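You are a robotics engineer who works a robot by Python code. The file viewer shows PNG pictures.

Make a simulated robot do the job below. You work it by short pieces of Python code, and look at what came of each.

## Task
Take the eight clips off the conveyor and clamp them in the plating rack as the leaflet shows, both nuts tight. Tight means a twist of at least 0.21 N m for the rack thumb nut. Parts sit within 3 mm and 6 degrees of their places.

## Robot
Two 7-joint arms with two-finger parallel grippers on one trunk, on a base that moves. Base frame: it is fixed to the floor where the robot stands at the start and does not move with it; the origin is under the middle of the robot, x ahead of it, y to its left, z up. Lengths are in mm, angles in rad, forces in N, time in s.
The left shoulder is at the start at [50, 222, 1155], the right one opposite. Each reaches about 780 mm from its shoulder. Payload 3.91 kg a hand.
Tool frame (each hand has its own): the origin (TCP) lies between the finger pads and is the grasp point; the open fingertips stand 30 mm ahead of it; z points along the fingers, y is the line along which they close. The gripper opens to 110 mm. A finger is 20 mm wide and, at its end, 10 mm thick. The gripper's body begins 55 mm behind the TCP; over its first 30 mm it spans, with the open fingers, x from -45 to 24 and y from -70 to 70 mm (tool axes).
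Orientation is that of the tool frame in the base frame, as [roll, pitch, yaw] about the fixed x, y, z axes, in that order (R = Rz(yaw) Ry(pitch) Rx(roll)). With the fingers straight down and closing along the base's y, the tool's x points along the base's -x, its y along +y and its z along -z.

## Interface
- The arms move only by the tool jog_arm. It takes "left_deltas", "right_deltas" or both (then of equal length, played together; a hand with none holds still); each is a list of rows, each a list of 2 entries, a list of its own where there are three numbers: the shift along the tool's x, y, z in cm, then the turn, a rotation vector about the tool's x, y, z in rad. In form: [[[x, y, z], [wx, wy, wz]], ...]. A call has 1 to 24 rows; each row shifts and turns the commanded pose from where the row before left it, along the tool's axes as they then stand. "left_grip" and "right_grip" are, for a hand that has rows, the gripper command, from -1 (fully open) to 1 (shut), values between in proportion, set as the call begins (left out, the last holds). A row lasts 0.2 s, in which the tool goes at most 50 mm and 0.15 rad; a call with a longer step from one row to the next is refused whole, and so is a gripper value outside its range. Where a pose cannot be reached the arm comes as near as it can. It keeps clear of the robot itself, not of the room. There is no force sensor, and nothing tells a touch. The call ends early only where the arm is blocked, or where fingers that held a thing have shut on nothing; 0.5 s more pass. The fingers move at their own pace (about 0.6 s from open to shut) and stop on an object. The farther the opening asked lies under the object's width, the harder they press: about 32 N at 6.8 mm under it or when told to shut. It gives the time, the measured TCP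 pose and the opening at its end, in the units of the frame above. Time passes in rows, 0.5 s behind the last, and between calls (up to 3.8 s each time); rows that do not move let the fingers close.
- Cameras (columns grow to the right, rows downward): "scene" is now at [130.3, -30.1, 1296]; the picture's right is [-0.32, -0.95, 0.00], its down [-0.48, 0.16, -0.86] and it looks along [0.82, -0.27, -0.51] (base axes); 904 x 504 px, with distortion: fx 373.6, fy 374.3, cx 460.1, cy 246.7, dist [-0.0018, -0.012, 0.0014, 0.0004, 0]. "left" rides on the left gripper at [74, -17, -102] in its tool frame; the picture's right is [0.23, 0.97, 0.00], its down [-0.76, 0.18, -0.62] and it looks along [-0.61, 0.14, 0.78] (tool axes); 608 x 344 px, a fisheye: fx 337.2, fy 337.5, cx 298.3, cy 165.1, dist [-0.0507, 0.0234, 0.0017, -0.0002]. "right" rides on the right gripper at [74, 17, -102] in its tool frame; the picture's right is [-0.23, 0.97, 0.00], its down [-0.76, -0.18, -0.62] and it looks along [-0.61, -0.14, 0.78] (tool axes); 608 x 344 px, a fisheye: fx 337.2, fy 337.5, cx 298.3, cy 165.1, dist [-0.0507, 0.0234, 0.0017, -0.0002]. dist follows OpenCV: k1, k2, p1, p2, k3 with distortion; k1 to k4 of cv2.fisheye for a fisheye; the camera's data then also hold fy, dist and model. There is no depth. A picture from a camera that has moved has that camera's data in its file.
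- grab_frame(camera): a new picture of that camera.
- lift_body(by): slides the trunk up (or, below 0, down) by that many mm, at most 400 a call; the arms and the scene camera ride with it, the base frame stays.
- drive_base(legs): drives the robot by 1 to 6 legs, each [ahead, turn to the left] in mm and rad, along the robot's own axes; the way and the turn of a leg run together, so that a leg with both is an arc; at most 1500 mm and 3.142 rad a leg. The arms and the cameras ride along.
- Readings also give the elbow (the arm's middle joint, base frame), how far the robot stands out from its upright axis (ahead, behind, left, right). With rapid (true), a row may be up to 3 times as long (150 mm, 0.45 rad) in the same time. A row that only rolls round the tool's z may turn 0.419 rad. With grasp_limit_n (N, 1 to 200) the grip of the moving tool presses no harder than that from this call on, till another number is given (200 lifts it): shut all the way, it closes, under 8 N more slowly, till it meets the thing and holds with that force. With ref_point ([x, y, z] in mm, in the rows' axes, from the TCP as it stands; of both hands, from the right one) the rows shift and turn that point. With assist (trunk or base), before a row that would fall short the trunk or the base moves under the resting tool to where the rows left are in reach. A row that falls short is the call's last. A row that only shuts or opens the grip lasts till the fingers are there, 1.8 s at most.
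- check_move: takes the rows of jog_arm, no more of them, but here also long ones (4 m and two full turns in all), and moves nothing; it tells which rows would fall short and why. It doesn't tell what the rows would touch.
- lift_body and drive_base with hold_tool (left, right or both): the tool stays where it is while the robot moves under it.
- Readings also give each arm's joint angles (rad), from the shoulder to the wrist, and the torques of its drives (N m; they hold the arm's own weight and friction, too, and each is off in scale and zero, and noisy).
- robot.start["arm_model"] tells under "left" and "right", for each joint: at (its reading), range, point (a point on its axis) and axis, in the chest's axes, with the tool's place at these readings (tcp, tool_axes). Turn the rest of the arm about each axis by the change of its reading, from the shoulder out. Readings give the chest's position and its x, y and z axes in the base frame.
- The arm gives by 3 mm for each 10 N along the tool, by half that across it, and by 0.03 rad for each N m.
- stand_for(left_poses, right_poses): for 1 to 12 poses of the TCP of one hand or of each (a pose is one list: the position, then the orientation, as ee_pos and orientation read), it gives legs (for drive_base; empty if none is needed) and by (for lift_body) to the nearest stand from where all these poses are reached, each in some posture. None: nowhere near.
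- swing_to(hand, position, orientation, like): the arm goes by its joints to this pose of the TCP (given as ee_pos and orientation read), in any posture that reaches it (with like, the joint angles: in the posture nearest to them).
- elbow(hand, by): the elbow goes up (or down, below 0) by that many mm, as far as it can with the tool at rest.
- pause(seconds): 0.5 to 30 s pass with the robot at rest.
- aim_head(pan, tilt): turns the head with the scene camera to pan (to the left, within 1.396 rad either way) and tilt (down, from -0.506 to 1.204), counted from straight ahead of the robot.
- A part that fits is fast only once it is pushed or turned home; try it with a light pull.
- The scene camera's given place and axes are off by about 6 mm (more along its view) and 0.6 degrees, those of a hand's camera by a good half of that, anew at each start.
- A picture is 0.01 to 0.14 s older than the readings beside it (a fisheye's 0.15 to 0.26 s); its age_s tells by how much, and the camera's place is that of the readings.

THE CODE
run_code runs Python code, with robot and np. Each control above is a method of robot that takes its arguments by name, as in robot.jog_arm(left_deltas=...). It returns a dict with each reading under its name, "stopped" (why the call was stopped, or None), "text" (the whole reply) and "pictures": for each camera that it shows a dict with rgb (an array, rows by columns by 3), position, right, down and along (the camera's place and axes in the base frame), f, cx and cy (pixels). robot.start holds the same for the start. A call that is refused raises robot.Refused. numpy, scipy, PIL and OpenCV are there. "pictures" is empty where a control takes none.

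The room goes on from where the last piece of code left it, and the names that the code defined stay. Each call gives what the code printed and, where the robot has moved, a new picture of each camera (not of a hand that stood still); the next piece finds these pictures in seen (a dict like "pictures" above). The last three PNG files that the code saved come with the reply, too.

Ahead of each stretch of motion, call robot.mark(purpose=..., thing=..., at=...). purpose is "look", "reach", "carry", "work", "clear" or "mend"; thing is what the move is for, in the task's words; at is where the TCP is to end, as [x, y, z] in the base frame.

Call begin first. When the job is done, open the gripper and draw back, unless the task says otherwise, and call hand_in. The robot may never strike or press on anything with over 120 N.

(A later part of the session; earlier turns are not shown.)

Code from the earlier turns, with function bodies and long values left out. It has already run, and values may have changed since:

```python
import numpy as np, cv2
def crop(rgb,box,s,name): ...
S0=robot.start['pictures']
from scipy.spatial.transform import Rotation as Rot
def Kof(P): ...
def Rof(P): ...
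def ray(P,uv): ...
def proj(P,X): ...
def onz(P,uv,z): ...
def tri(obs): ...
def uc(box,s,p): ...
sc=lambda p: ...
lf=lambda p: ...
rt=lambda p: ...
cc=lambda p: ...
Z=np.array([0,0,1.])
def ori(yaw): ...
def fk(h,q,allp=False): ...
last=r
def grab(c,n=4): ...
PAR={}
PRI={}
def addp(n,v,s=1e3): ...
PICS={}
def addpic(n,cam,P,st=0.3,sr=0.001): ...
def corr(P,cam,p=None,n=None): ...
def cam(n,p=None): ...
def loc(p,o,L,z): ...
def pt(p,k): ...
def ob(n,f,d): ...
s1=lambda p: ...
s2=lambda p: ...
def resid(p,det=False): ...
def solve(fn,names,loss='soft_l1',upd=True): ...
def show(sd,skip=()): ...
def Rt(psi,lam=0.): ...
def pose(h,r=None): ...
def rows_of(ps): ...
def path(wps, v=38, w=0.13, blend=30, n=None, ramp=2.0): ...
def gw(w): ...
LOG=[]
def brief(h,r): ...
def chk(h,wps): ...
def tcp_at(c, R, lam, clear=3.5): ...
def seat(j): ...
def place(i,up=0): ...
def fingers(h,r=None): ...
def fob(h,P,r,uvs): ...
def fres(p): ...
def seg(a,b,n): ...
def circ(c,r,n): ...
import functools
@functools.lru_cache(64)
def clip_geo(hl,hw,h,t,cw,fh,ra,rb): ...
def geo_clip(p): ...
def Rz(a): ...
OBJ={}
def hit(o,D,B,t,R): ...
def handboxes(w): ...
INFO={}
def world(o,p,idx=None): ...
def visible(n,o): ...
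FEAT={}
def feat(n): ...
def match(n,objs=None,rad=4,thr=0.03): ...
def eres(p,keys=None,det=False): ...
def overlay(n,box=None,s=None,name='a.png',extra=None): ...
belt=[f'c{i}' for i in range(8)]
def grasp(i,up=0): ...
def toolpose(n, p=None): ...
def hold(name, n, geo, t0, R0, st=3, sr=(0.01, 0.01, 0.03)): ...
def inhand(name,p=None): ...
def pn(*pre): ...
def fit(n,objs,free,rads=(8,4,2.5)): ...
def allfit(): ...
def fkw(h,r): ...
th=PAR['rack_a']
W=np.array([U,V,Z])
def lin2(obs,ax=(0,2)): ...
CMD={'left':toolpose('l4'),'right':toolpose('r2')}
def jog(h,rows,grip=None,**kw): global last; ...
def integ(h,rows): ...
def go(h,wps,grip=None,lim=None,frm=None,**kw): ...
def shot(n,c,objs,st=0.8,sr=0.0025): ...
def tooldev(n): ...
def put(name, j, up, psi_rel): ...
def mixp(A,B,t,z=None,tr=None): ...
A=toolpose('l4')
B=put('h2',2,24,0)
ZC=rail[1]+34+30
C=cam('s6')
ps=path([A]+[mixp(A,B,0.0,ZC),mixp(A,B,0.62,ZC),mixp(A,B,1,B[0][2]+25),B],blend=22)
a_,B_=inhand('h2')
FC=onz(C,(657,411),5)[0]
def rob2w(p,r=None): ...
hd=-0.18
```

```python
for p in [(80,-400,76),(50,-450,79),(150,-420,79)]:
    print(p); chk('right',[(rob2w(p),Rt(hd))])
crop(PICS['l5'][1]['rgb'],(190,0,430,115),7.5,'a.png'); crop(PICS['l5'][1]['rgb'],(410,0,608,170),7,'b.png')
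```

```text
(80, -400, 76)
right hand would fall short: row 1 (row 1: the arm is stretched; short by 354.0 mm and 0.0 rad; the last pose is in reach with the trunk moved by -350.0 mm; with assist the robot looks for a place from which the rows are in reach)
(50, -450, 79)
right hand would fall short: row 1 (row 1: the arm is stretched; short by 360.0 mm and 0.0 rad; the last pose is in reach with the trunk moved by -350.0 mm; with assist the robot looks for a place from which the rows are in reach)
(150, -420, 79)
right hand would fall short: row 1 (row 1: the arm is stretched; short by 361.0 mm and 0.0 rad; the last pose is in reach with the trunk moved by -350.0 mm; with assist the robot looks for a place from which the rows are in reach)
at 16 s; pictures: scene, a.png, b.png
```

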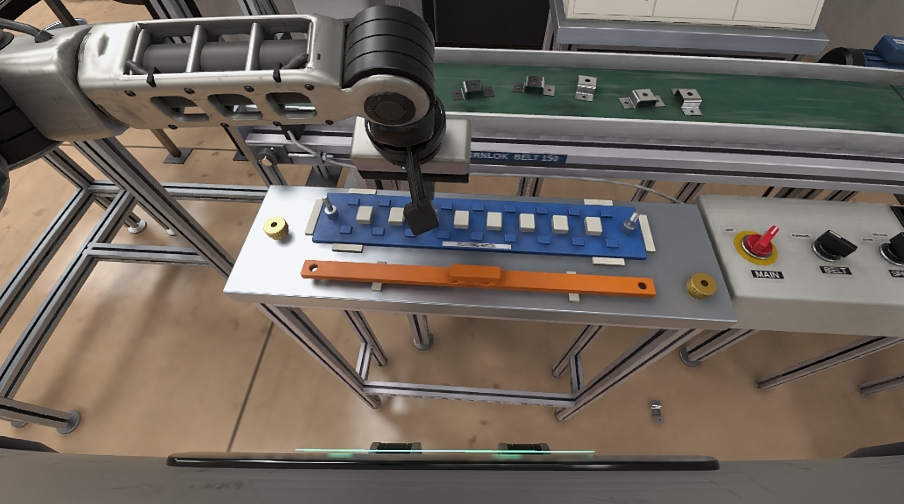

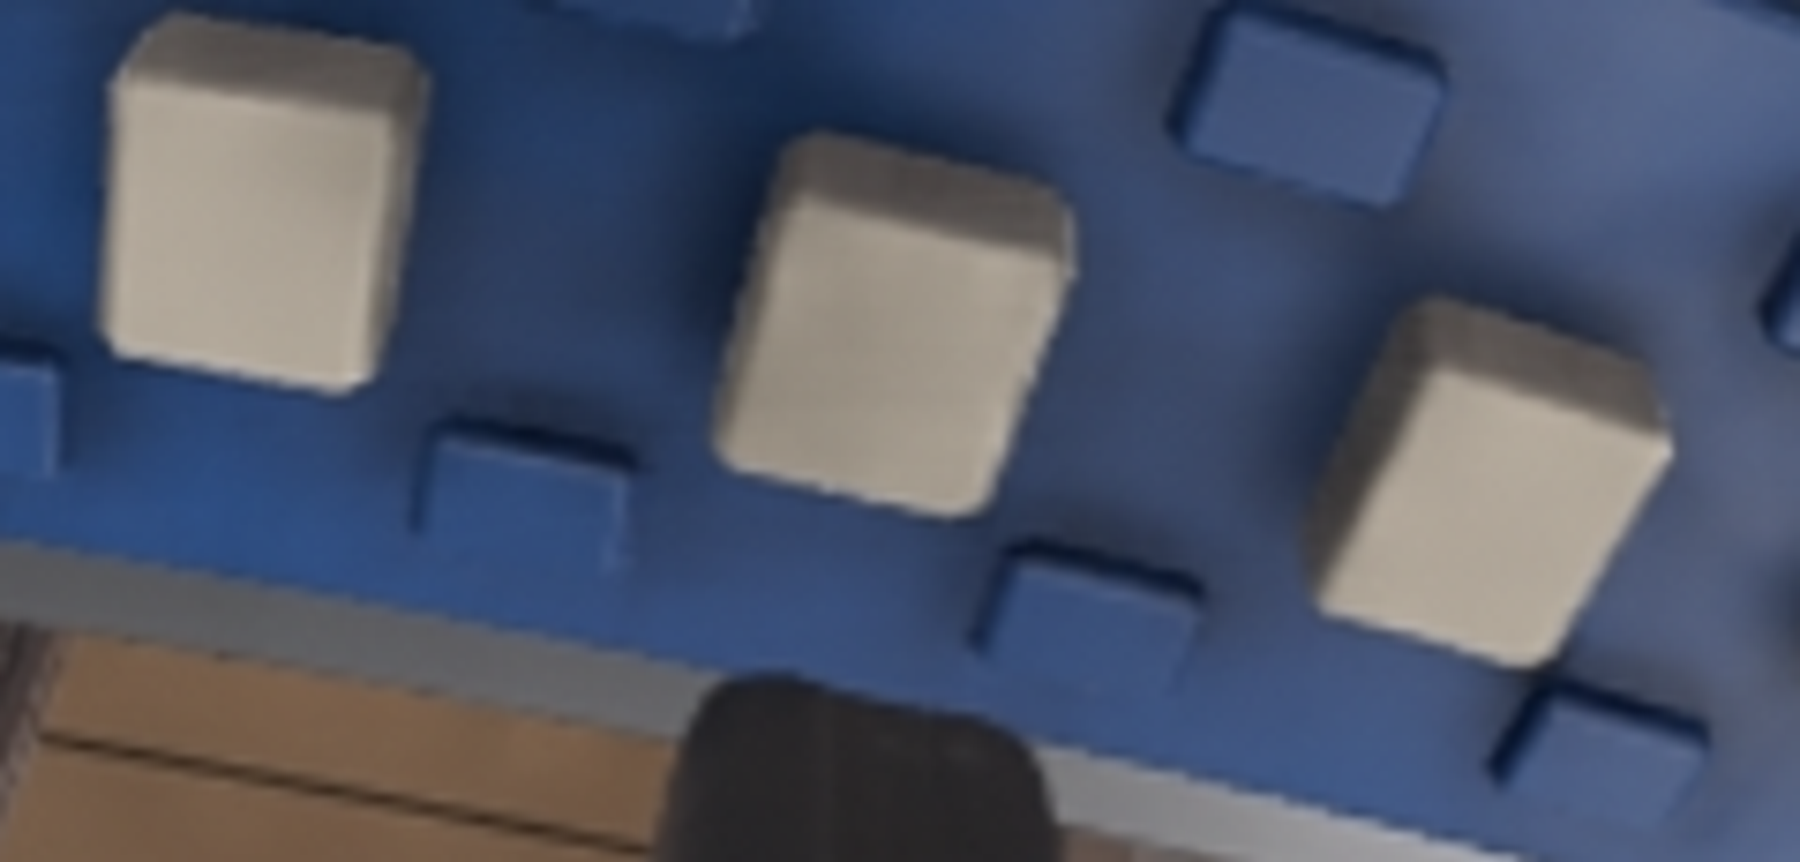

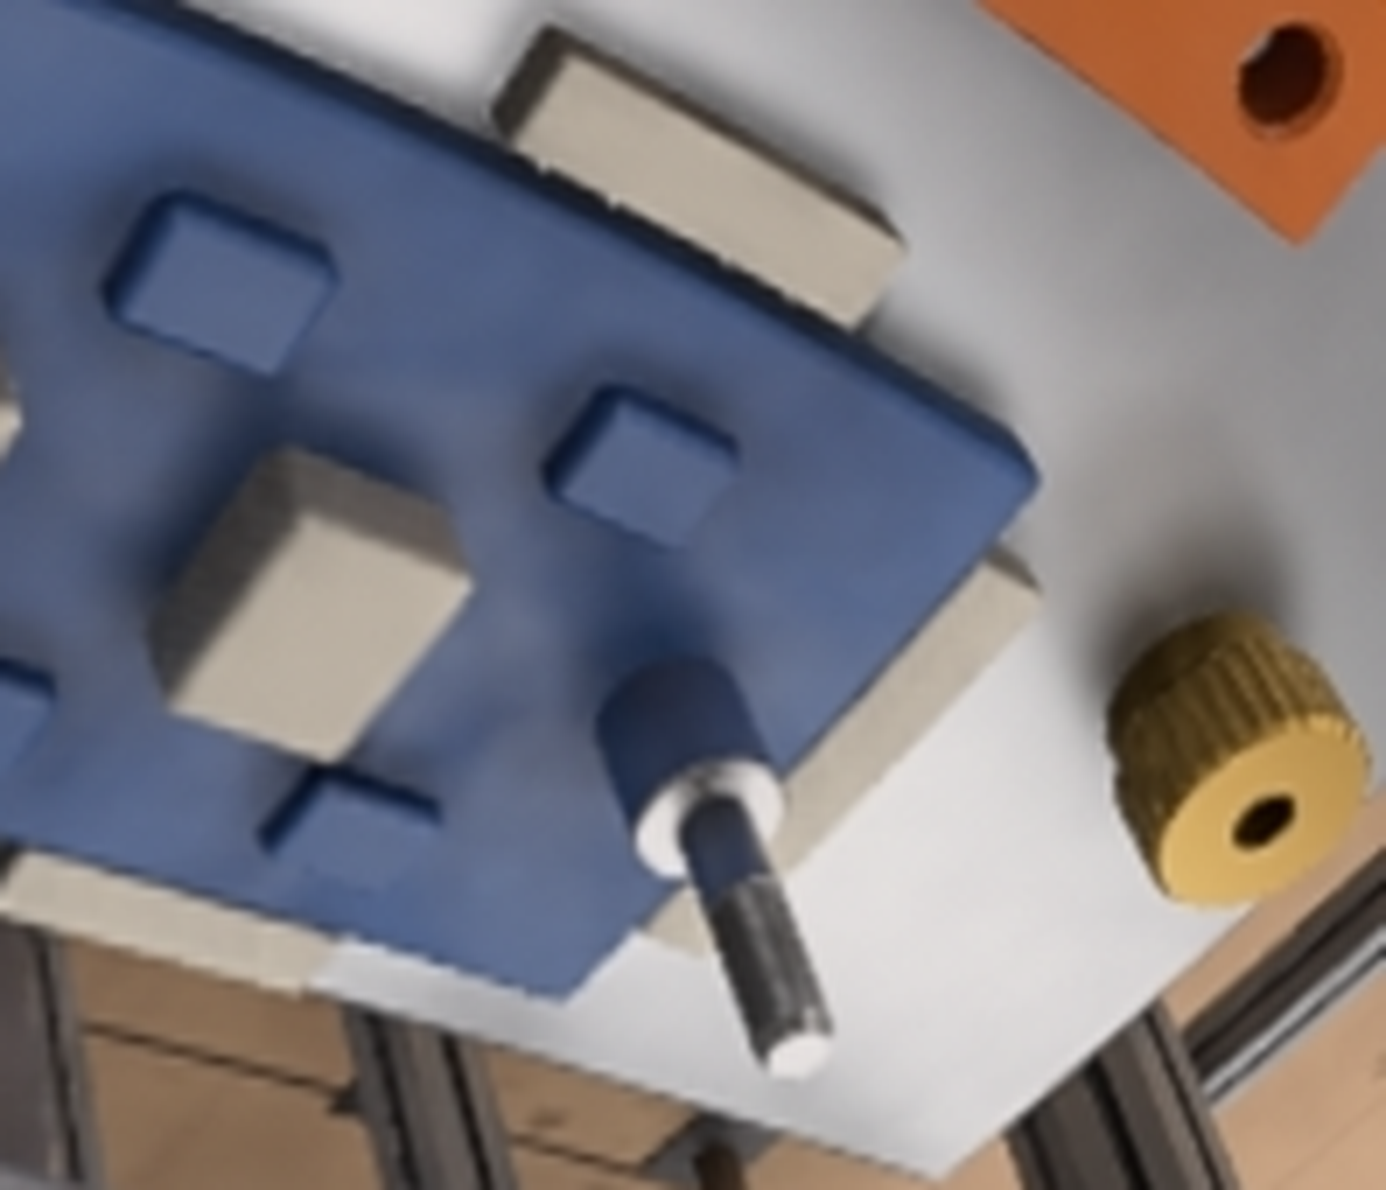

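```python
for n,v,s in [('sad_hu',12.5,2),('sad_hv',10,2),('stop_u',25,3),('stop_hu',5.5,2),('stop_hv',7.5,2),('stop_h',3,1),('rack_t',6,2),('col_r',7.5,1),('col_h',13,2),('stud_r',2.6,0.5),
              ('bar_t',9,2),('bar_hr',4.5,1),('hnd_hu',7,2),('hnd_hv',30,3),('hnd_h',14,3),('nut_r',15,2),('nut_h',17,3),('nut_hr',3.5,1)]: addp(n,v,s)
def boxE(lo,hi,n=(5,4,2),m=1.5,top=False):
    E=[]
    for z in ((hi[2],) if top else (lo[2],hi[2])):
        for y in (lo[1],hi[1]): E.append(seg([lo[0]+m,y,z],[hi[0]-m,y,z],n[0]))
        for x in (lo[0],hi[0]): E.append(seg([x,lo[1]+m,z],[x,hi[1]-m,z],n[1]))
    return np.concatenate(E)
def cached(keys):
    def deco(f):
        g=functools.lru_cache(64)(f); ks=keys.split()
        return lambda p: g(*[p[k] for k in ks])
    return deco
@cached('pitch sad_hu sad_hv sad_h')
def geo_sads(pt_,hu,hv,h):
    B=[([-hu,(3.5-j)*pt_-hv,0],[hu,(3.5-j)*pt_+hv,h]) for j in range(8)]; E=np.concatenate([boxE(*b,n=(6,5)) for b in B]); return E,np.zeros(len(E)),np.array(B,float)
@cached('pitch stop_u stop_hu stop_hv stop_h')
def geo_stops(pt_,u,hu,hv,h):
    B=[([s*u-hu,(4-j)*pt_-hv,0],[s*u+hu,(4-j)*pt_+hv,h]) for j in range(9) for s in (-1,1)]; E=np.concatenate([boxE(*b,n=(2,2),top=True) for b in B]); return E,np.ones(len(E)),np.array(B,float)
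@cached('rack_hu rack_hv rack_t')
def geo_plate(hu,hv,t):
    B=[([-hu,-hv,-t],[hu,hv,0])]; E=boxE(*B[0],n=(10,56)); E=E[(E[:,2]==0)|((np.abs(E[:,1])<138)|((np.abs(E[:,1])>195)&(np.abs(E[:,0])>33)))] if False else E
    return E,np.zeros(len(E)),np.array(B,float)
@cached('stud_v stud_h stud_r col_r col_h')
def geo_studs(v,h,r,cr,ch):
    E=np.concatenate([np.r_[circ([0,s*v,ch],cr,20),circ([0,s*v,h],r,10)] for s in (1,-1)])
    B=[([-q,s*v-q,0],[q,s*v+q,z-0.1]) for s in (1,-1) for q,z in ((3.2,h-4),(cr*.7,ch))]; return E,np.ones(len(E)),np.array(B,float)
@cached('bar_hu bar_hv bar_t bar_hr stud_v hnd_hu hnd_hv hnd_h')
def geo_bar(hu,hv,t,hr,sv,a,b,h):
    B=[([-hu,-hv,-t],[hu,hv,0]),([-a,-b,0],[a,b,h])]; E=boxE(*B[0],n=(6,60),m=0.5); H=np.r_[circ([0,sv,0],hr,14),circ([0,-sv,0],hr,14),boxE(*B[1],n=(6,14),m=0.5,top=True)]
    return np.r_[E,H],np.r_[np.zeros(len(E)),np.ones(len(H))],np.array(B,float)
@cached('nut_r nut_h nut_hr')
def geo_nut(r,h,hr):
    E=np.r_[circ([0,0,0],r,40),circ([0,0,0],hr,16)]; B=[([-r*np.cos(a),-r*np.sin(a),-h],[r*np.cos(a),r*np.sin(a),-0.1]) for a in (0.3,0.6,0.97,1.27)]
    return E,np.ones(len(E)),np.array(B,float)
rackpose=lambda p:(np.array([p['rack_x'],p['rack_y'],p['rack_z']]),Rz(p['rack_a']))
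for n,g in [('sads',geo_sads),('stops',geo_stops),('plate',geo_plate),('studs',geo_studs)]: OBJ[n]=(g,rackpose)
OBJ['bar']=(geo_bar,lambda p:(np.array([p['bar_x'],p['bar_y'],p['bar_z']]),Rz(p['bar_a'])))
for s in 'LR': OBJ['nut'+s]=(geo_nut,lambda p,s=s:(np.array([p[f'nut{s}_x'],p[f'nut{s}_y'],p['nut_z']]),Rz(th)))
RK=['sads','stops','plate','studs']; TB=RK+['bar','nutL','nutR']
for n in ['l5','s2','r2']: INFO[n]['objs']=[o for o in INFO[n]['objs'] if o not in TB]+TB
INFO['l0']=dict(objs=list(TB),hands={h:(pose(h,robot.start),110) for h in ('left','right')})
for n in ['s5','r5','s6']:
    for k in pn(n): PRI[k]=(0,PRI[k][1])
fit('l5',['sads','studs','nutL','bar'],['l5'])
USE=['sads','stops','studs','bar','nutL','nutR']
for rad in (4,2):
    for n in ['l5','s2','r2','l0']: match(n,USE if n=='l5' else [o for o in USE if o!='stops'],rad if n=='l5' else 2)
    allfit()
eres(PAR,det=True); tooldev('l5')
overlay('l5',(0,0,608,180)); overlay('l5',(300,0,608,170),name='b.png'); overlay('s2',(250,180,730,310),name='c.png')
```

```text
[(('l5', 'sads'), 108, 0.22), (('l5', 'studs'), 20, 1.43), (('l5', 'nutL'), 48, 0.55), (('l5', 'bar'), 18, 1.2)]
{'l5_t0': np.float64(-1.38), 'l5_r0': np.float64(0.0023), 'l5_t1': np.float64(-0.31), 'l5_r1': np.float64(0.004), 'l5_t2': np.float64(0.44), 'l5_r2': np.float64(0.0009)}
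scene_t0=4.163±0.98; scene_r0=-0.000113±0.0021; scene_t1=3.751±1.1; scene_r1=-0.003266±0.0015; scene_t2=-4.956±1.7; scene_r2=-0.001779±0.0014; scene_f=-0.001487±0.0026; left_t0=-1.666±0.28; left_r0=-0.002922±0.0021; left_t1=-1.004±0.51; left_r1=0.002363±0.0017; left_t2=5.92±0.81; left_r2=-0.003741±0.0013; left_f=-0.0002674±0.0014; right_t0=3.734±0.54; right_r0=0.0007827±0.003; right_t1=2.984±0.63; right_r1=-0.002113±0.0029; right_t2=-0.607±0.9; right_r2=-0.01076±0.0018; right_f=0.0004616±0.0024; rack_x=567.6±0.67; rack_y=-114.1±0.5; rack_a=-0.2394±0.0015; rack_z=846.9±0.99; pitch=44.11±0.093; sad_h=8.945±0.24; stud_v=200.4±0.4; stud_h=38.02±0.3; rack_hu=41.37±0.27; rack_hv=219.4±0.46; bar_x=481.8±0.67; bar_y=-93.16±0.54; bar_a=-0.2388±0.0015; bar_z=855.6±0.99; bar_hu=10.7±0.11; bar_hv=214.4±0.45; nutL_x=605.4±0.86; nutL_y=155.6±0.69; nutR_x=424±0.75; nutR_y=-363.2±0.76; nut_z=856.2±0.99; belt_z=899.6±0.97; clip_h=12.76±0.11; clip_fh=24.22±0.09; clip_hl=32.15±0.085; clip_hw=13.18±0.043; clip_t=0.3731±0.096; c0_x=853.2±0.97; c0_y=100±0.7; c0_a=-1.277±0.0049; c1_x=839.2±0.9; c1_y=7.082±0.59; c1_a=0.7529±0.0031; c2_x=819.6±0.86; c2_y=-81.11±0.55; c2_a=-0.3811±0.0031; c3_x=776.1±0.8; c3_y=-146.9±0.54; c3_a=-1.589±0.0033; c4_x=769.8±0.84; c4_y=-243.5±0.62; c4_a=1.21±0.0045; c5_x=757.5±0.91; c5_y=-323.8±0.73; c5_a=-0.4444±0.0082; c6_x=708.8±0.9; c6_y=-396±0.83; c6_a=-1.637±0.013; c7_x=698.8±0.95; c7_y=-463.9±0.97; c7_a=-0.1423±0.012; fing_z=29.99±0.64; fing_x=9.684±0.095; fing_dw=0.3838±0.2; clip_cw=14.94±0.13; clip_ra=3.888±0.05; clip_rb=2.784±0.053; h2_t0=-0.629±0.66; h2_r0=0.003735±0.009; h2_t1=0.6965±0.22; h2_r1=0.003452±0.0049; h2_t2=0.8349±0.83; h2_r2=-0.008803±0.0075; sad_hu=12.29±0.11; sad_hv=10.01±0.072; stop_u=24.95±0.15; stop_hu=6.129±0.13; stop_hv=8.19±0.1; stop_h=1.68±0.21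; rack_t=6±2; col_r=7.877±0.12; col_h=12.36±0.27; stud_r=2.808±0.18; bar_t=7.947±0.45; bar_hr=4.084±0.12; hnd_hu=7.555±0.14; hnd_hv=30.14±0.25; hnd_h=13.23±0.33; nut_r=14.49±0.085; nut_h=17±3; nut_hr=3.56±0.12
8.967781066894531
scene_t0=4.173±0.98; scene_r0=-0.0001442±0.0021; scene_t1=3.739±1.1; scene_r1=-0.003245±0.0015; scene_t2=-5.24±1.7; scene_r2=-0.001834±0.0014; scene_f=-0.00108±0.0026; left_t0=-1.676±0.28; left_r0=-0.003088±0.0021; left_t1=-1.027±0.51; left_r1=0.002427±0.0017; left_t2=5.937±0.81; left_r2=-0.003761±0.0013; left_f=-0.0004231±0.0014; right_t0=3.787±0.54; right_r0=0.0004709±0.003; right_t1=2.943±0.63; right_r1=-0.002369±0.003; right_t2=-0.6565±0.9; right_r2=-0.01101±0.0018; right_f=0.0005087±0.0024; rack_x=567.6±0.67; rack_y=-114.1±0.5; rack_a=-0.2393±0.0015; rack_z=847±0.99; pitch=44.1±0.093; sad_h=8.829±0.24; stud_v=200.4±0.4; stud_h=38.58±0.3; rack_hu=41.39±0.27; rack_hv=219.4±0.46; bar_x=481.8±0.67; bar_y=-93.26±0.54; bar_a=-0.239±0.0015; bar_z=855.5±0.99; bar_hu=10.71±0.11; bar_hv=214.4±0.45; nutL_x=605.5±0.86; nutL_y=155.6±0.7; nutR_x=424±0.75; nutR_y=-363.2±0.76; nut_z=856.1±0.99; belt_z=899.6±0.97; clip_h=12.76±0.11; clip_fh=24.22±0.09; clip_hl=32.15±0.085; clip_hw=13.18±0.043; clip_t=0.3729±0.096; c0_x=853.2±0.97; c0_y=100±0.7; c0_a=-1.276±0.0049; c1_x=839.2±0.9; c1_y=7.08±0.59; c1_a=0.7531±0.0031; c2_x=819.6±0.86; c2_y=-81.11±0.55; c2_a=-0.381±0.0031; c3_x=776.1±0.8; c3_y=-146.9±0.54; c3_a=-1.589±0.0033; c4_x=769.8±0.84; c4_y=-243.5±0.62; c4_a=1.21±0.0045; c5_x=757.5±0.91; c5_y=-323.9±0.73; c5_a=-0.4443±0.0082; c6_x=708.9±0.9; c6_y=-396±0.83; c6_a=-1.637±0.013; c7_x=698.9±0.95; c7_y=-463.9±0.97; c7_a=-0.142±0.012; fing_z=29.99±0.64; fing_x=9.685±0.095; fing_dw=0.3877±0.2; clip_cw=14.94±0.13; clip_ra=3.888±0.05; clip_rb=2.784±0.053; h2_t0=-0.6283±0.66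; h2_r0=0.00373±0.009; h2_t1=0.6952±0.22; h2_r1=0.003366±0.0049; h2_t2=0.8368±0.83; h2_r2=-0.008748±0.0075; sad_hu=12.3±0.11; sad_hv=10.01±0.071; stop_u=25.03±0.14; stop_hu=6.248±0.12; stop_hv=8.241±0.1; stop_h=1.692±0.2; rack_t=6±2; col_r=8.068±0.11; col_h=12.48±0.26; stud_r=3.181±0.18; bar_t=7.421±0.44; bar_hr=4.01±0.11; hnd_hu=7.582±0.14; hnd_hv=30.04±0.25; hnd_h=13.19±0.33; nut_r=14.42±0.086; nut_h=17±3; nut_hr=3.557±0.12
5.259626626968384
[(('l3', 'c0'), 62, 0.17), (('l3', 'c1'), 93, 0.15), (('l3', 'c2'), 94, 0.14), (('l3', 'c3'), 48, 0.17), (('l3', 'c4'), 76, 0.1), (('l2', 'c0'), 54, 0.21), (('l2', 'c1'), 37, 0.15), (('l2', 'c2'), 47, 0.14), (('l2', 'c4'), 71, 0.16), (('l2', 'c5'), 17, 0.23), (('s2', 'c0'), 102, 0.17), (('s2', 'c2'), 82, 0.15), (('s2', 'c3'), 102, 0.16), (('s2', 'c4'), 94, 0.19), (('s2', 'c5'), 81, 0.12), (('s2', 'c6'), 82, 0.13), (('s2', 'c7'), 69, 0.13), (('l4', 'c0'), 48, 0.13), (('l4', 'c1'), 61, 0.12), (('l4', 'c3'), 77, 0.2), (('l4', 'c4'), 41, 0.08), (('l4', 'h2'), 65, 0.24), (('l5', 'sads'), 131, 0.17), (('l5', 'stops'), 67, 0.6), (('l5', 'studs'), 21, 0.23), (('l5', 'bar'), 19, 0.41), (('l5', 'nutL'), 48, 0.4), (('s2', 'sads'), 182, 0.14), (('s2', 'studs'), 47, 0.22), (('s2', 'bar'), 186, 0.18), (('s2', 'nutL'), 55, 0.24), (('s2', 'nutR'), 54, 0.41), (('r2', 'sads'), 82, 0.24), (('r2', 'studs'), 27, 0.34), (('r2', 'bar'), 66, 0.11), (('r2', 'nutR'), 52, 0.3), (('l0', 'sads'), 100, 0.22), (('l0', 'studs'), 24, 0.14), (('l0', 'bar'), 110, 0.13), (('l0', 'nutL'), 54, 0.2)]
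l5 true tip - reading [-0.35 -0.58 -0.23] rot [0.    0.    0.001]
l5 true tip - cmd [-0.35 -0.58 -0.23] rot [0.    0.    0.001]
at 16 s; pictures: a.png, b.png, c.png
```

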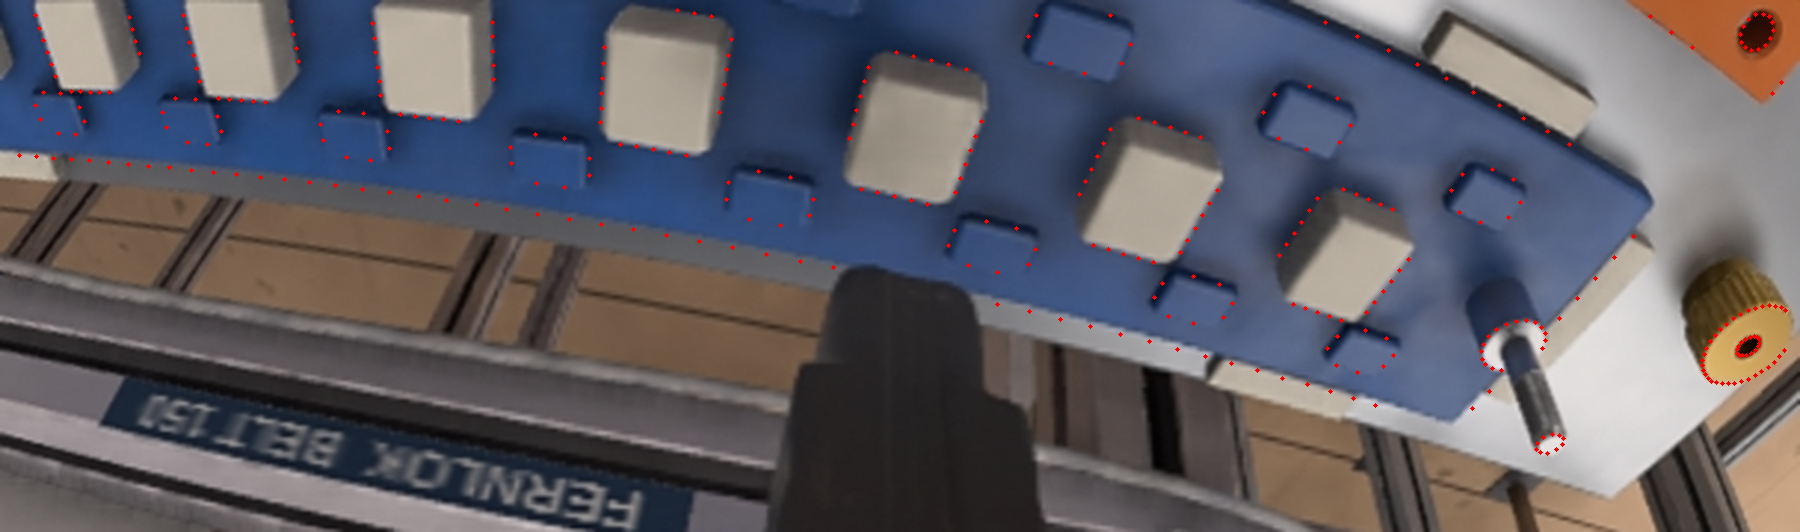

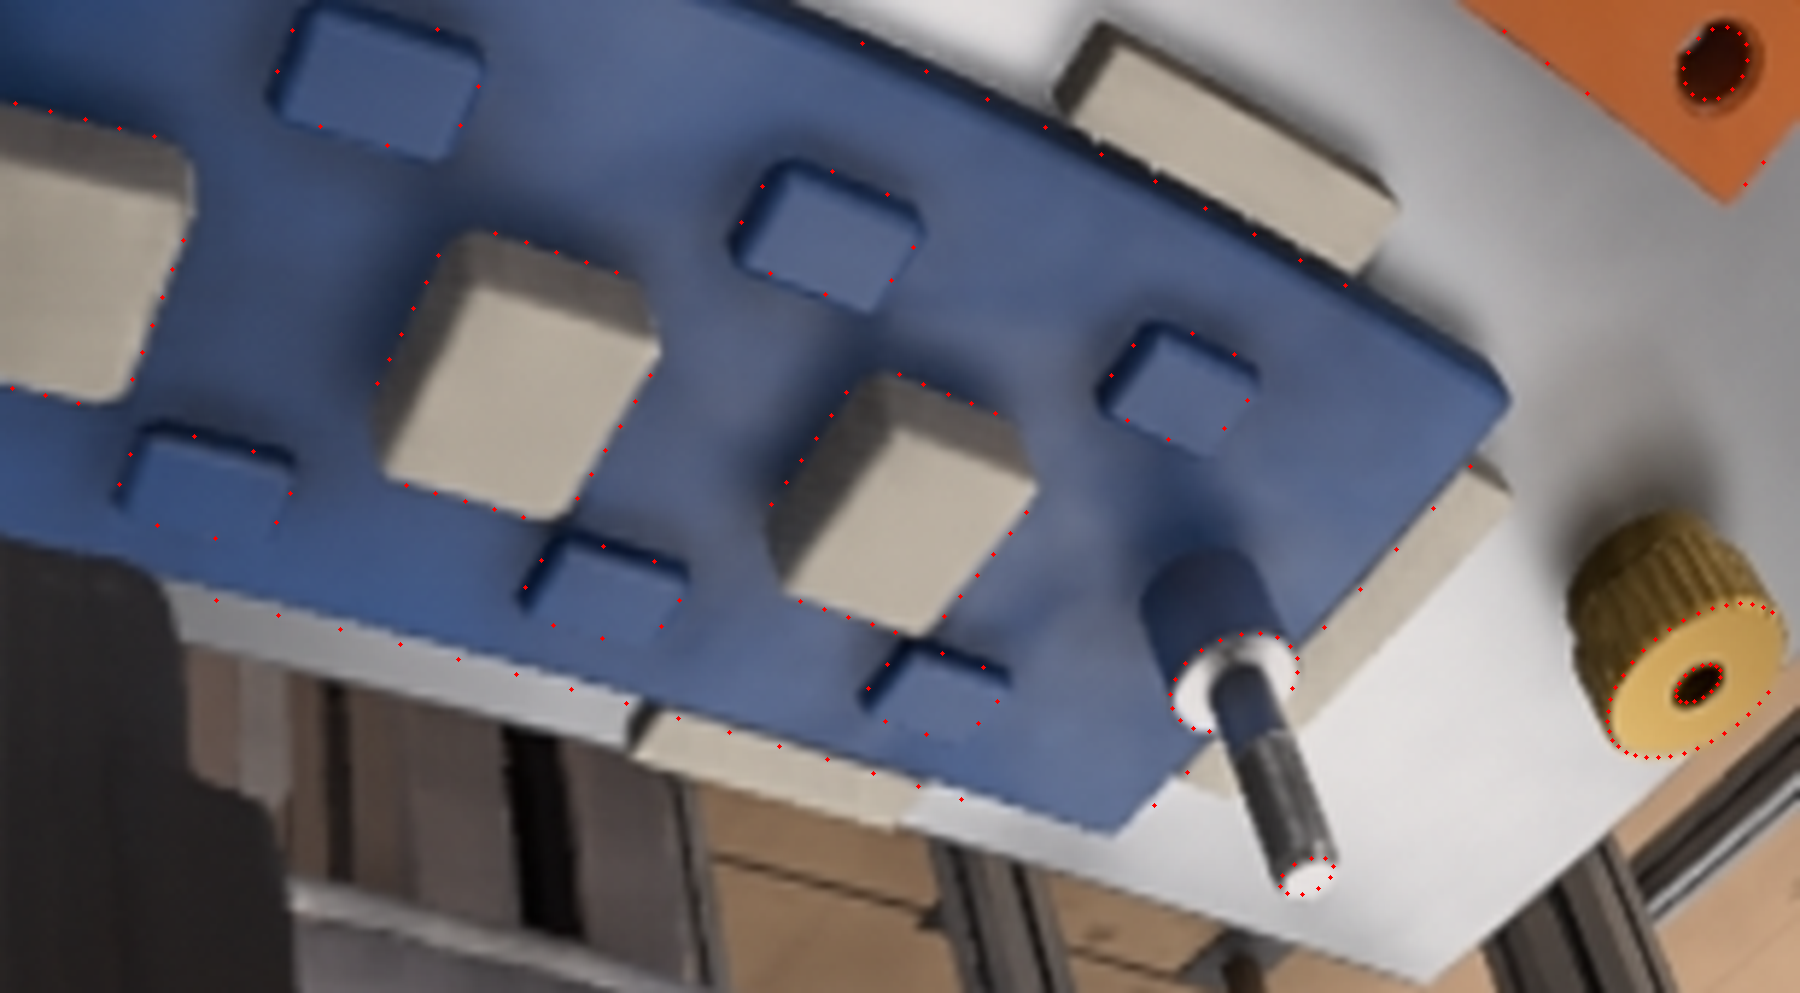

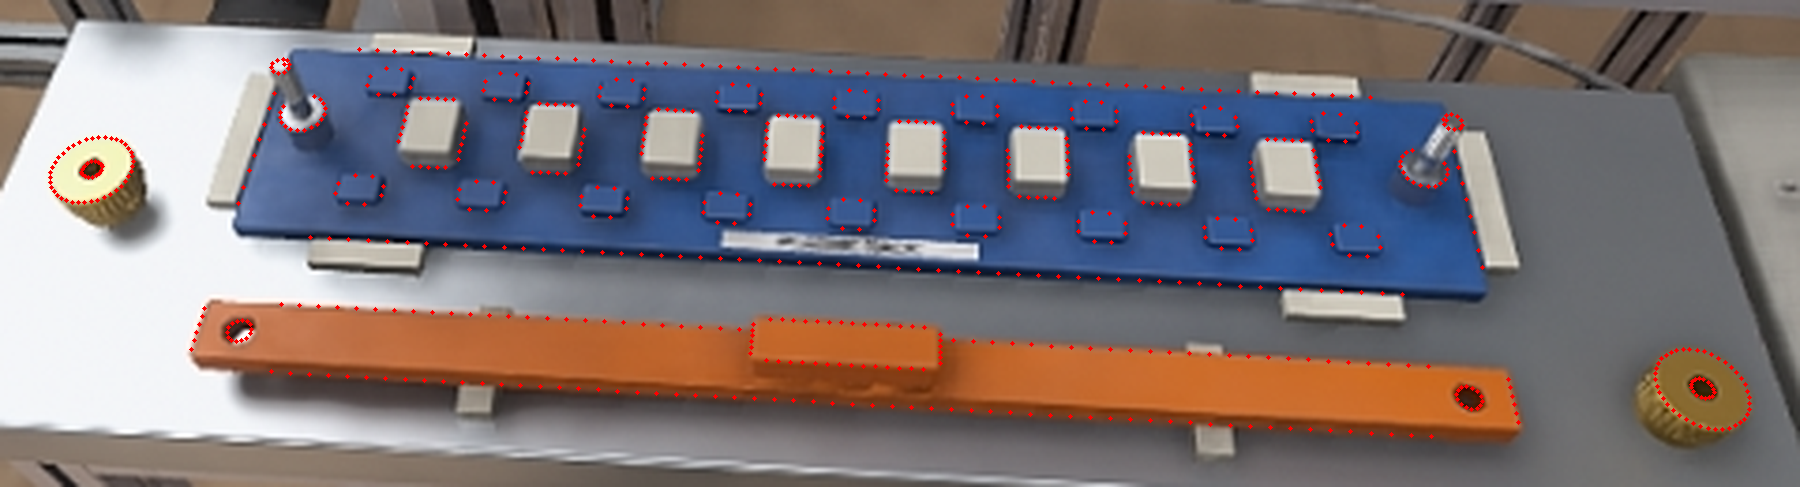

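```python
PLAN={1:('left',-np.pi/2,0.23,1,-np.pi/2),0:('left',-np.pi/2,-0.19,0,-np.pi/2),
      7:('right',np.pi/2,-0.03,7,np.pi/2),6:('right',np.pi/2,0.0,6,np.pi/2),5:('right',np.pi/2,0.25,5,np.pi/2),4:('right',-np.pi/2,0.13,4,np.pi/2),3:('right',np.pi/2,0.19,3,np.pi/2)}
def grasp(i,up=0):
    h,o,lam,_,_=PLAN[i]; R=Rt(PAR[f'c{i}_a']+o,lam); return tcp_at(loc(PAR,f'c{i}',[0,0,0],PAR['belt_z']),R,lam,1.4)+Z*up,R
for h in ['left','right']:
    w=[]
    for i in PLAN:
        if PLAN[i][0]==h:
            w+=[grasp(i,60),grasp(i),place(i,110),place(i)]
            p,R=grasp(i); sh=rob2w((50,222 if h=='left' else -222,1154)); print(i,np.linalg.norm(p-190*R[:,2]-sh).round(0))
    chk(h,w)
def tobelt(i,frm):
    h=PLAN[i][0]; A=frm; B=grasp(i,24); zc=988
    robot.mark(purpose='reach',thing='clip',at=grasp(i)[0].tolist())
    w=[mixp(A,B,0,max(A[0][2]+10,935)),mixp(A,B,0.3,zc),mixp(A,B,0.85,zc,0.9),B]
    return go(h,w,frm=A,grip=44,lim=8,blend=20)
CMD['left']=toolpose('l5')
tobelt(1,toolpose('l5'))
shot('l6','left',belt); fit('l6',['c0','c1','c3'],['l6']); tooldev('l6'); overlay('l6',extra=fingers('left'))
```

```text
1 570.0
0 568.0
every row is in reach
7 565.0
6 553.0
5 572.0
4 567.0
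3 567.0
right hand would fall short: row 20 (row 20: the arm would meet the other arm; short by 19.0 mm and 0.0 rad; the last pose is in reach with the trunk moved by -50.0 mm; with assist the robot looks for a place from which the rows are in reach)
left t 18.4 pos [834.6, 12.2, 956.9] ori [-3.133, 0.228, 2.321] w 43.9 q [1.499, 0.213, -1.401, 0.618, 1.47, -1.382, -0.251] tq [21.16, 0.86, 4.55, 0.12, -0.06, 0.58, 0.04] elbow [550.7, 184.8, 1137.4] chest [169.0, -14.5, 1154.0] STOP: None
   reading-cmd [-1.1  1.   0.4] [-0.006  0.006 -0.005]
   rows 10 reading-target [-1.1  1.   0.4] [-0.006  0.006 -0.005]
[(('l6', 'c0'), 69, 0.23), (('l6', 'c1'), 82, 0.37), (('l6', 'c3'), 81, 0.21)]
{'l6_t0': np.float64(-3.26), 'l6_r0': np.float64(-0.0013), 'l6_t1': np.float64(1.36), 'l6_r1': np.float64(0.0078), 'l6_t2': np.float64(-3.42), 'l6_r2': np.float64(-0.0044)}
l6 true tip - reading [-2.29 -1.3   3.47] rot [ 0.001 -0.001  0.009]
l6 true tip - cmd [-3.64 -0.53  3.87] rot [-0.005  0.005  0.004]
at 18 s; pictures: scene, left, a.png
```

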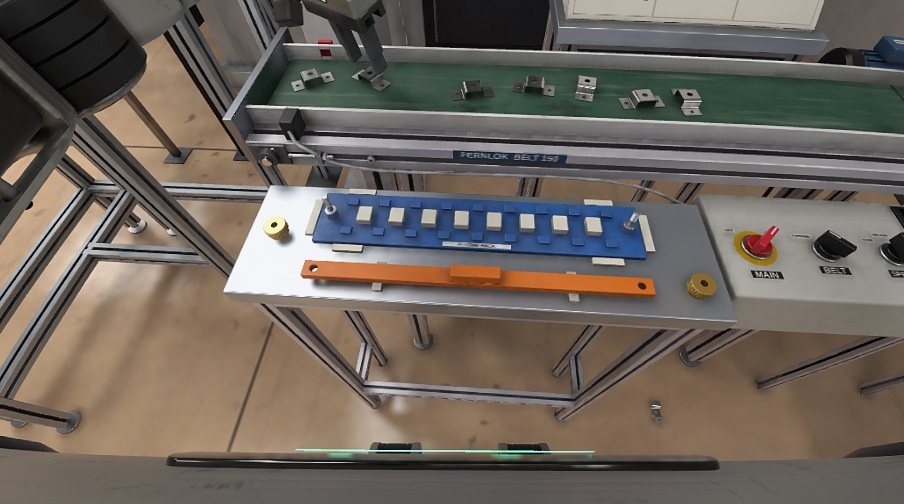

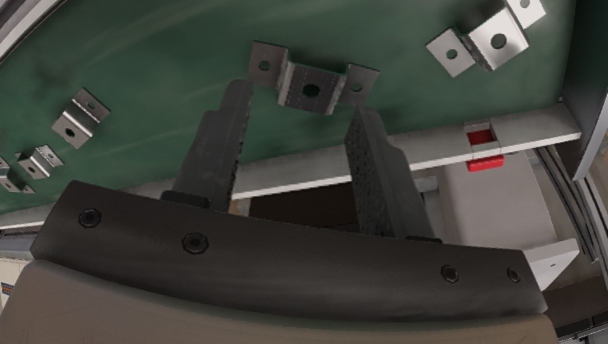

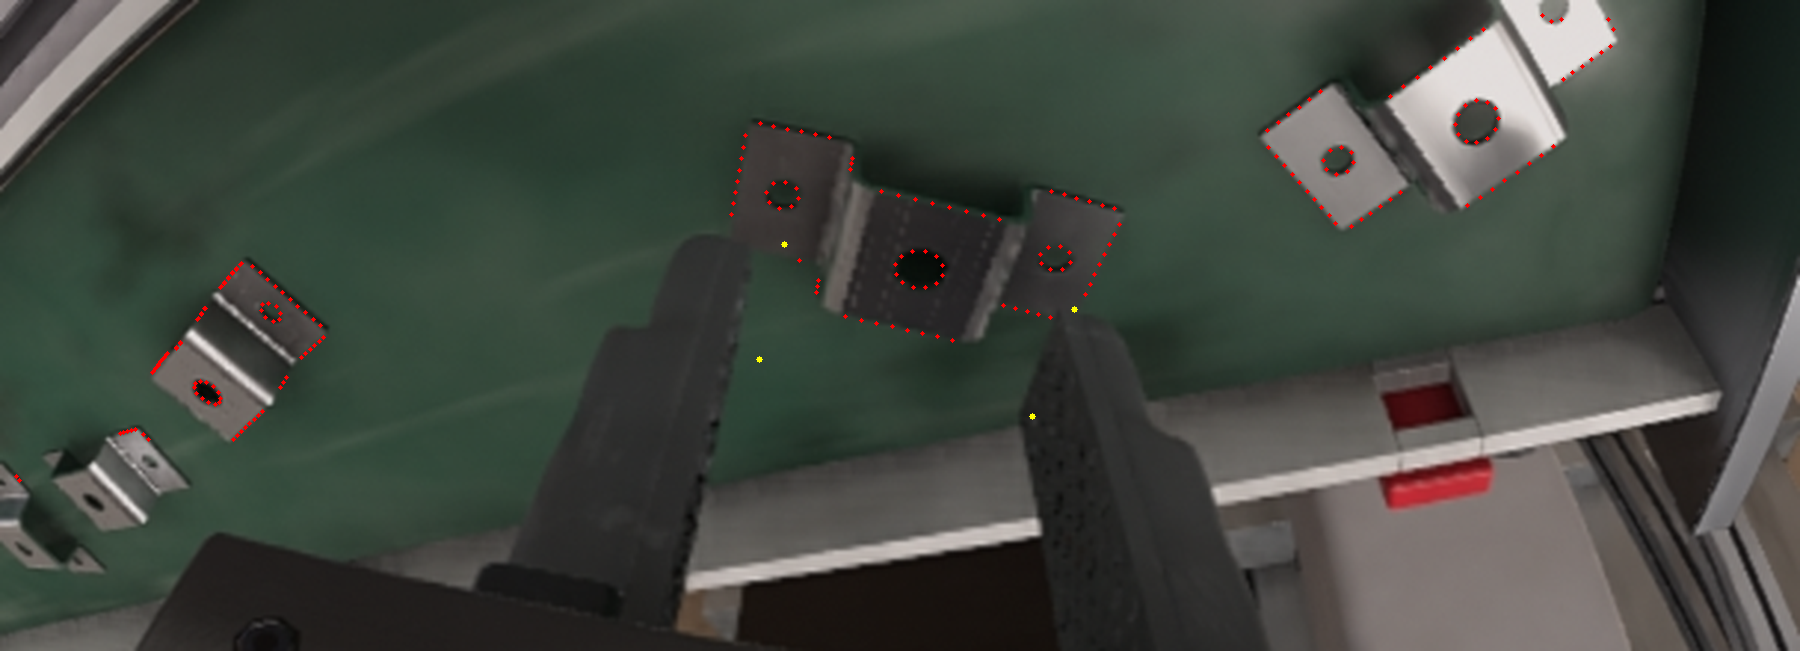

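```python
C2T={}
for h,n in (('left','l2'),('right','r2')):
    P=PICS[n][1]; (t,R),_=INFO[n]['hands'][h]; Rc=Rof(P); C2T[h]=(Rc.T@(t-P['position']),Rc.T@R)
def shot(n,c,objs,st=0.8,sr=0.0025):
    P=grab(c); addpic(n,c,P,st,sr); FEAT.pop(n,None); INFO[n]=dict(objs=list(objs),hands={h:(pose(h),last[h+'_width']) for h in ('left','right')},cmd=dict(CMD))
    if c in C2T:
        Rc=Rof(P); T=(P['position']+Rc@C2T[c][0],Rc@C2T[c][1]); print('age',P['age_s'],'dev',round(P['dev'],1),'reading now - last',(W@(T[0]-pose(c)[0])).round(1)); INFO[n]['hands'][c]=(T,last[c+'_width'])
    return P
shot('l6','left',belt); fit('l6',['c0','c1','c3'],['l6']); tooldev('l6'); overlay('l6')
```

```text
age 0.237 dev 2.1 reading now - last [-0.9 -1.1 -0.9]
[(('l6', 'c0'), 69, 0.23), (('l6', 'c1'), 82, 0.37), (('l6', 'c3'), 81, 0.18)]
{'l6_t0': np.float64(-3.28), 'l6_r0': np.float64(-0.0013), 'l6_t1': np.float64(1.37), 'l6_r1': np.float64(0.0079), 'l6_t2': np.float64(-3.41), 'l6_r2': np.float64(-0.0044)}
l6 true tip - reading [-2.28 -1.31  3.46] rot [ 0.001 -0.001  0.009]
l6 true tip - cmd [-4.47 -1.65  3.  ] rot [-0.006  0.004  0.002]
at 18 s; pictures: a.png
```

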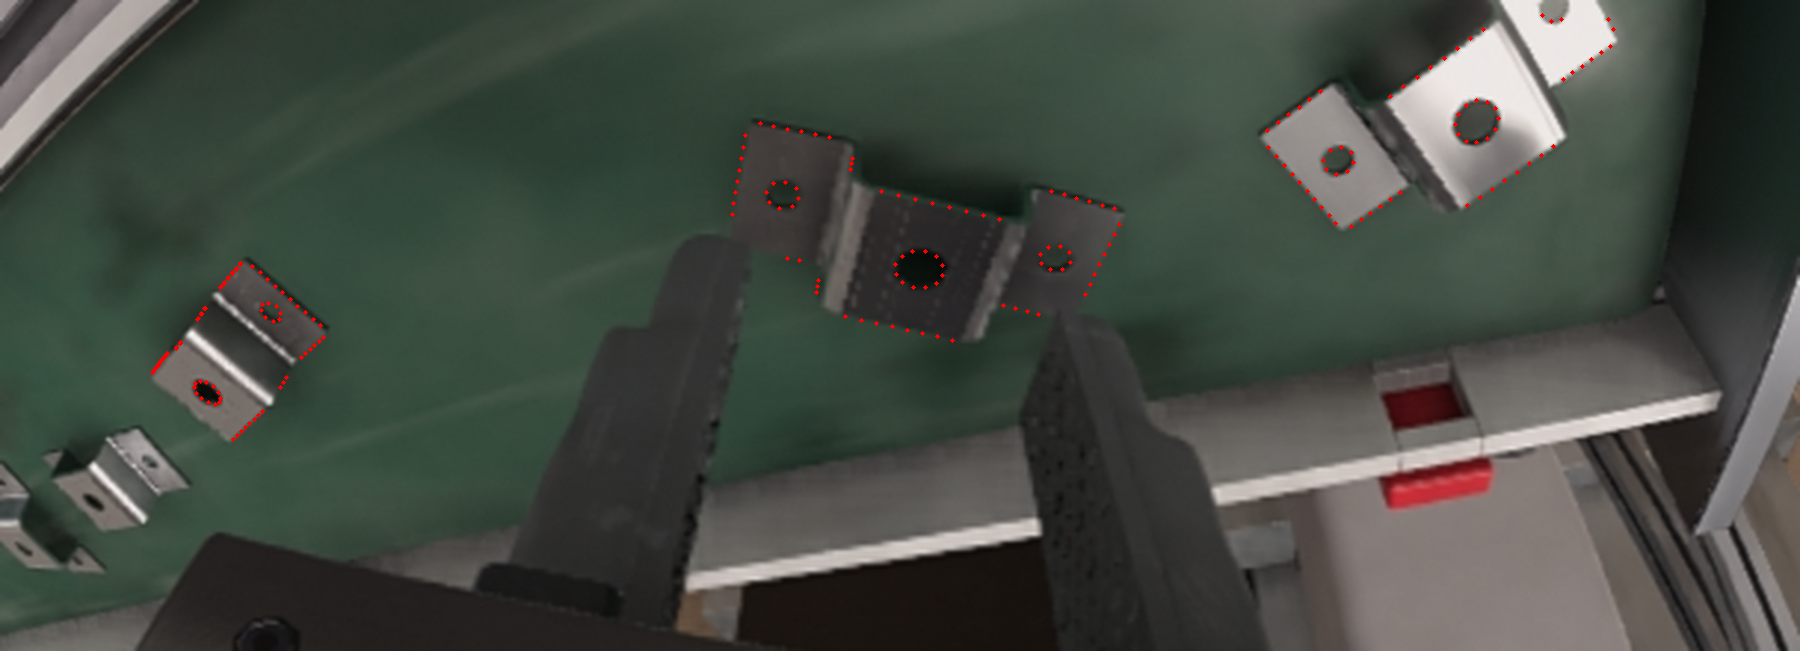

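```python
def rest(s=0.5):
    global last
    last=robot.pause(seconds=s); LOG.append({k:v for k,v in last.items() if k!='pictures'})
p_old=PICS['l6'][1]['position'].copy()
rest(); brief('left',last)
shot('l6','left',belt); print(PICS['l6'][1]['position']-p_old); fit('l6',['c0','c1','c3'],['l6']); tooldev('l6'); overlay('l6')
for n in ['l0','l2','l3','l4','l5']:
    P=PICS[n][1]; (t,R),_=INFO[n]['hands']['left']; print(n,R.T@(P['position']-t),Rot.from_matrix(R.T@Rof(P)).as_rotvec())
P=PICS['l6'][1]; t,R=pose('left'); print(R.T@(P['position']-t),Rot.from_matrix(R.T@Rof(P)).as_rotvec())
print([list(r.keys()) for r in LOG[-2:]])
```

```text
left t 18.9 pos [834.7, 11.9, 956.1] ori [-3.137, 0.23, 2.323] w 43.9 q [1.497, 0.215, -1.403, 0.625, 1.466, -1.379, -0.244] tq [20.98, 0.84, 4.7, -0.21, -0.04, 0.55, 0.0] elbow [551.9, 184.2, 1137.2] chest [168.9, -14.5, 1154.0] STOP: None
age 0.215 dev 2.1 reading now - last [-0.2 -1.6 -1.2]
[ 0.3 -1.  -1.4]
[(('l6', 'c0'), 65, 0.11), (('l6', 'c1'), 84, 0.27), (('l6', 'c3'), 80, 0.13)]
{'l6_t0': np.float64(0.89), 'l6_r0': np.float64(-0.002), 'l6_t1': np.float64(1.14), 'l6_r1': np.float64(0.0008), 'l6_t2': np.float64(-1.1), 'l6_r2': np.float64(0.0016)}
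l6 true tip - reading [0.47 1.05 1.72] rot [ 0.001 -0.003 -0.   ]
l6 true tip - cmd [-0.76 -0.04  0.15] rot [-0.006 -0.001 -0.006]
l0 [  73.525  -16.822 -101.784] [-0.565 -0.448  1.288]
l2 [  73.253  -17.101 -102.693] [-0.566 -0.447  1.287]
l3 [  72.733  -16.591 -101.99 ] [-0.564 -0.45   1.289]
l4 [  73.405  -16.341 -103.132] [-0.567 -0.45   1.289]
l5 [  74.085  -16.758 -102.49 ] [-0.565 -0.45   1.291]
[  73.117  -17.959 -101.256] [-0.565 -0.452  1.288]
[['stopped', 'text', 'time_s', 'left_ee_pos', 'left_orientation', 'left_width', 'left_joint angles', 'left_joint torques', 'left_elbow', 'right_ee_pos', 'right_orientation', 'right_width', 'right_joint angles', 'right_joint torques', 'right_elbow', "left joints allow a turn about the tool's z of", 'trunk travel left (down, up)', 'robot x, y, heading', 'stands out', 'chest position', 'chest axes', 'head pan, tilt'], ['stopped', 'text', 'time_s', 'left_ee_pos', 'left_orientation', 'left_width', 'left_joint angles', 'left_joint torques', 'left_elbow', 'right_ee_pos', 'right_orientation', 'right_width', 'right_joint angles', 'right_joint torques', 'right_elbow', 'trunk travel left (down, up)', 'robot x, y, heading', 'stands out', 'chest position', 'chest axes', 'head pan, tilt']]
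at 19 s; pictures: scene, a.png
```

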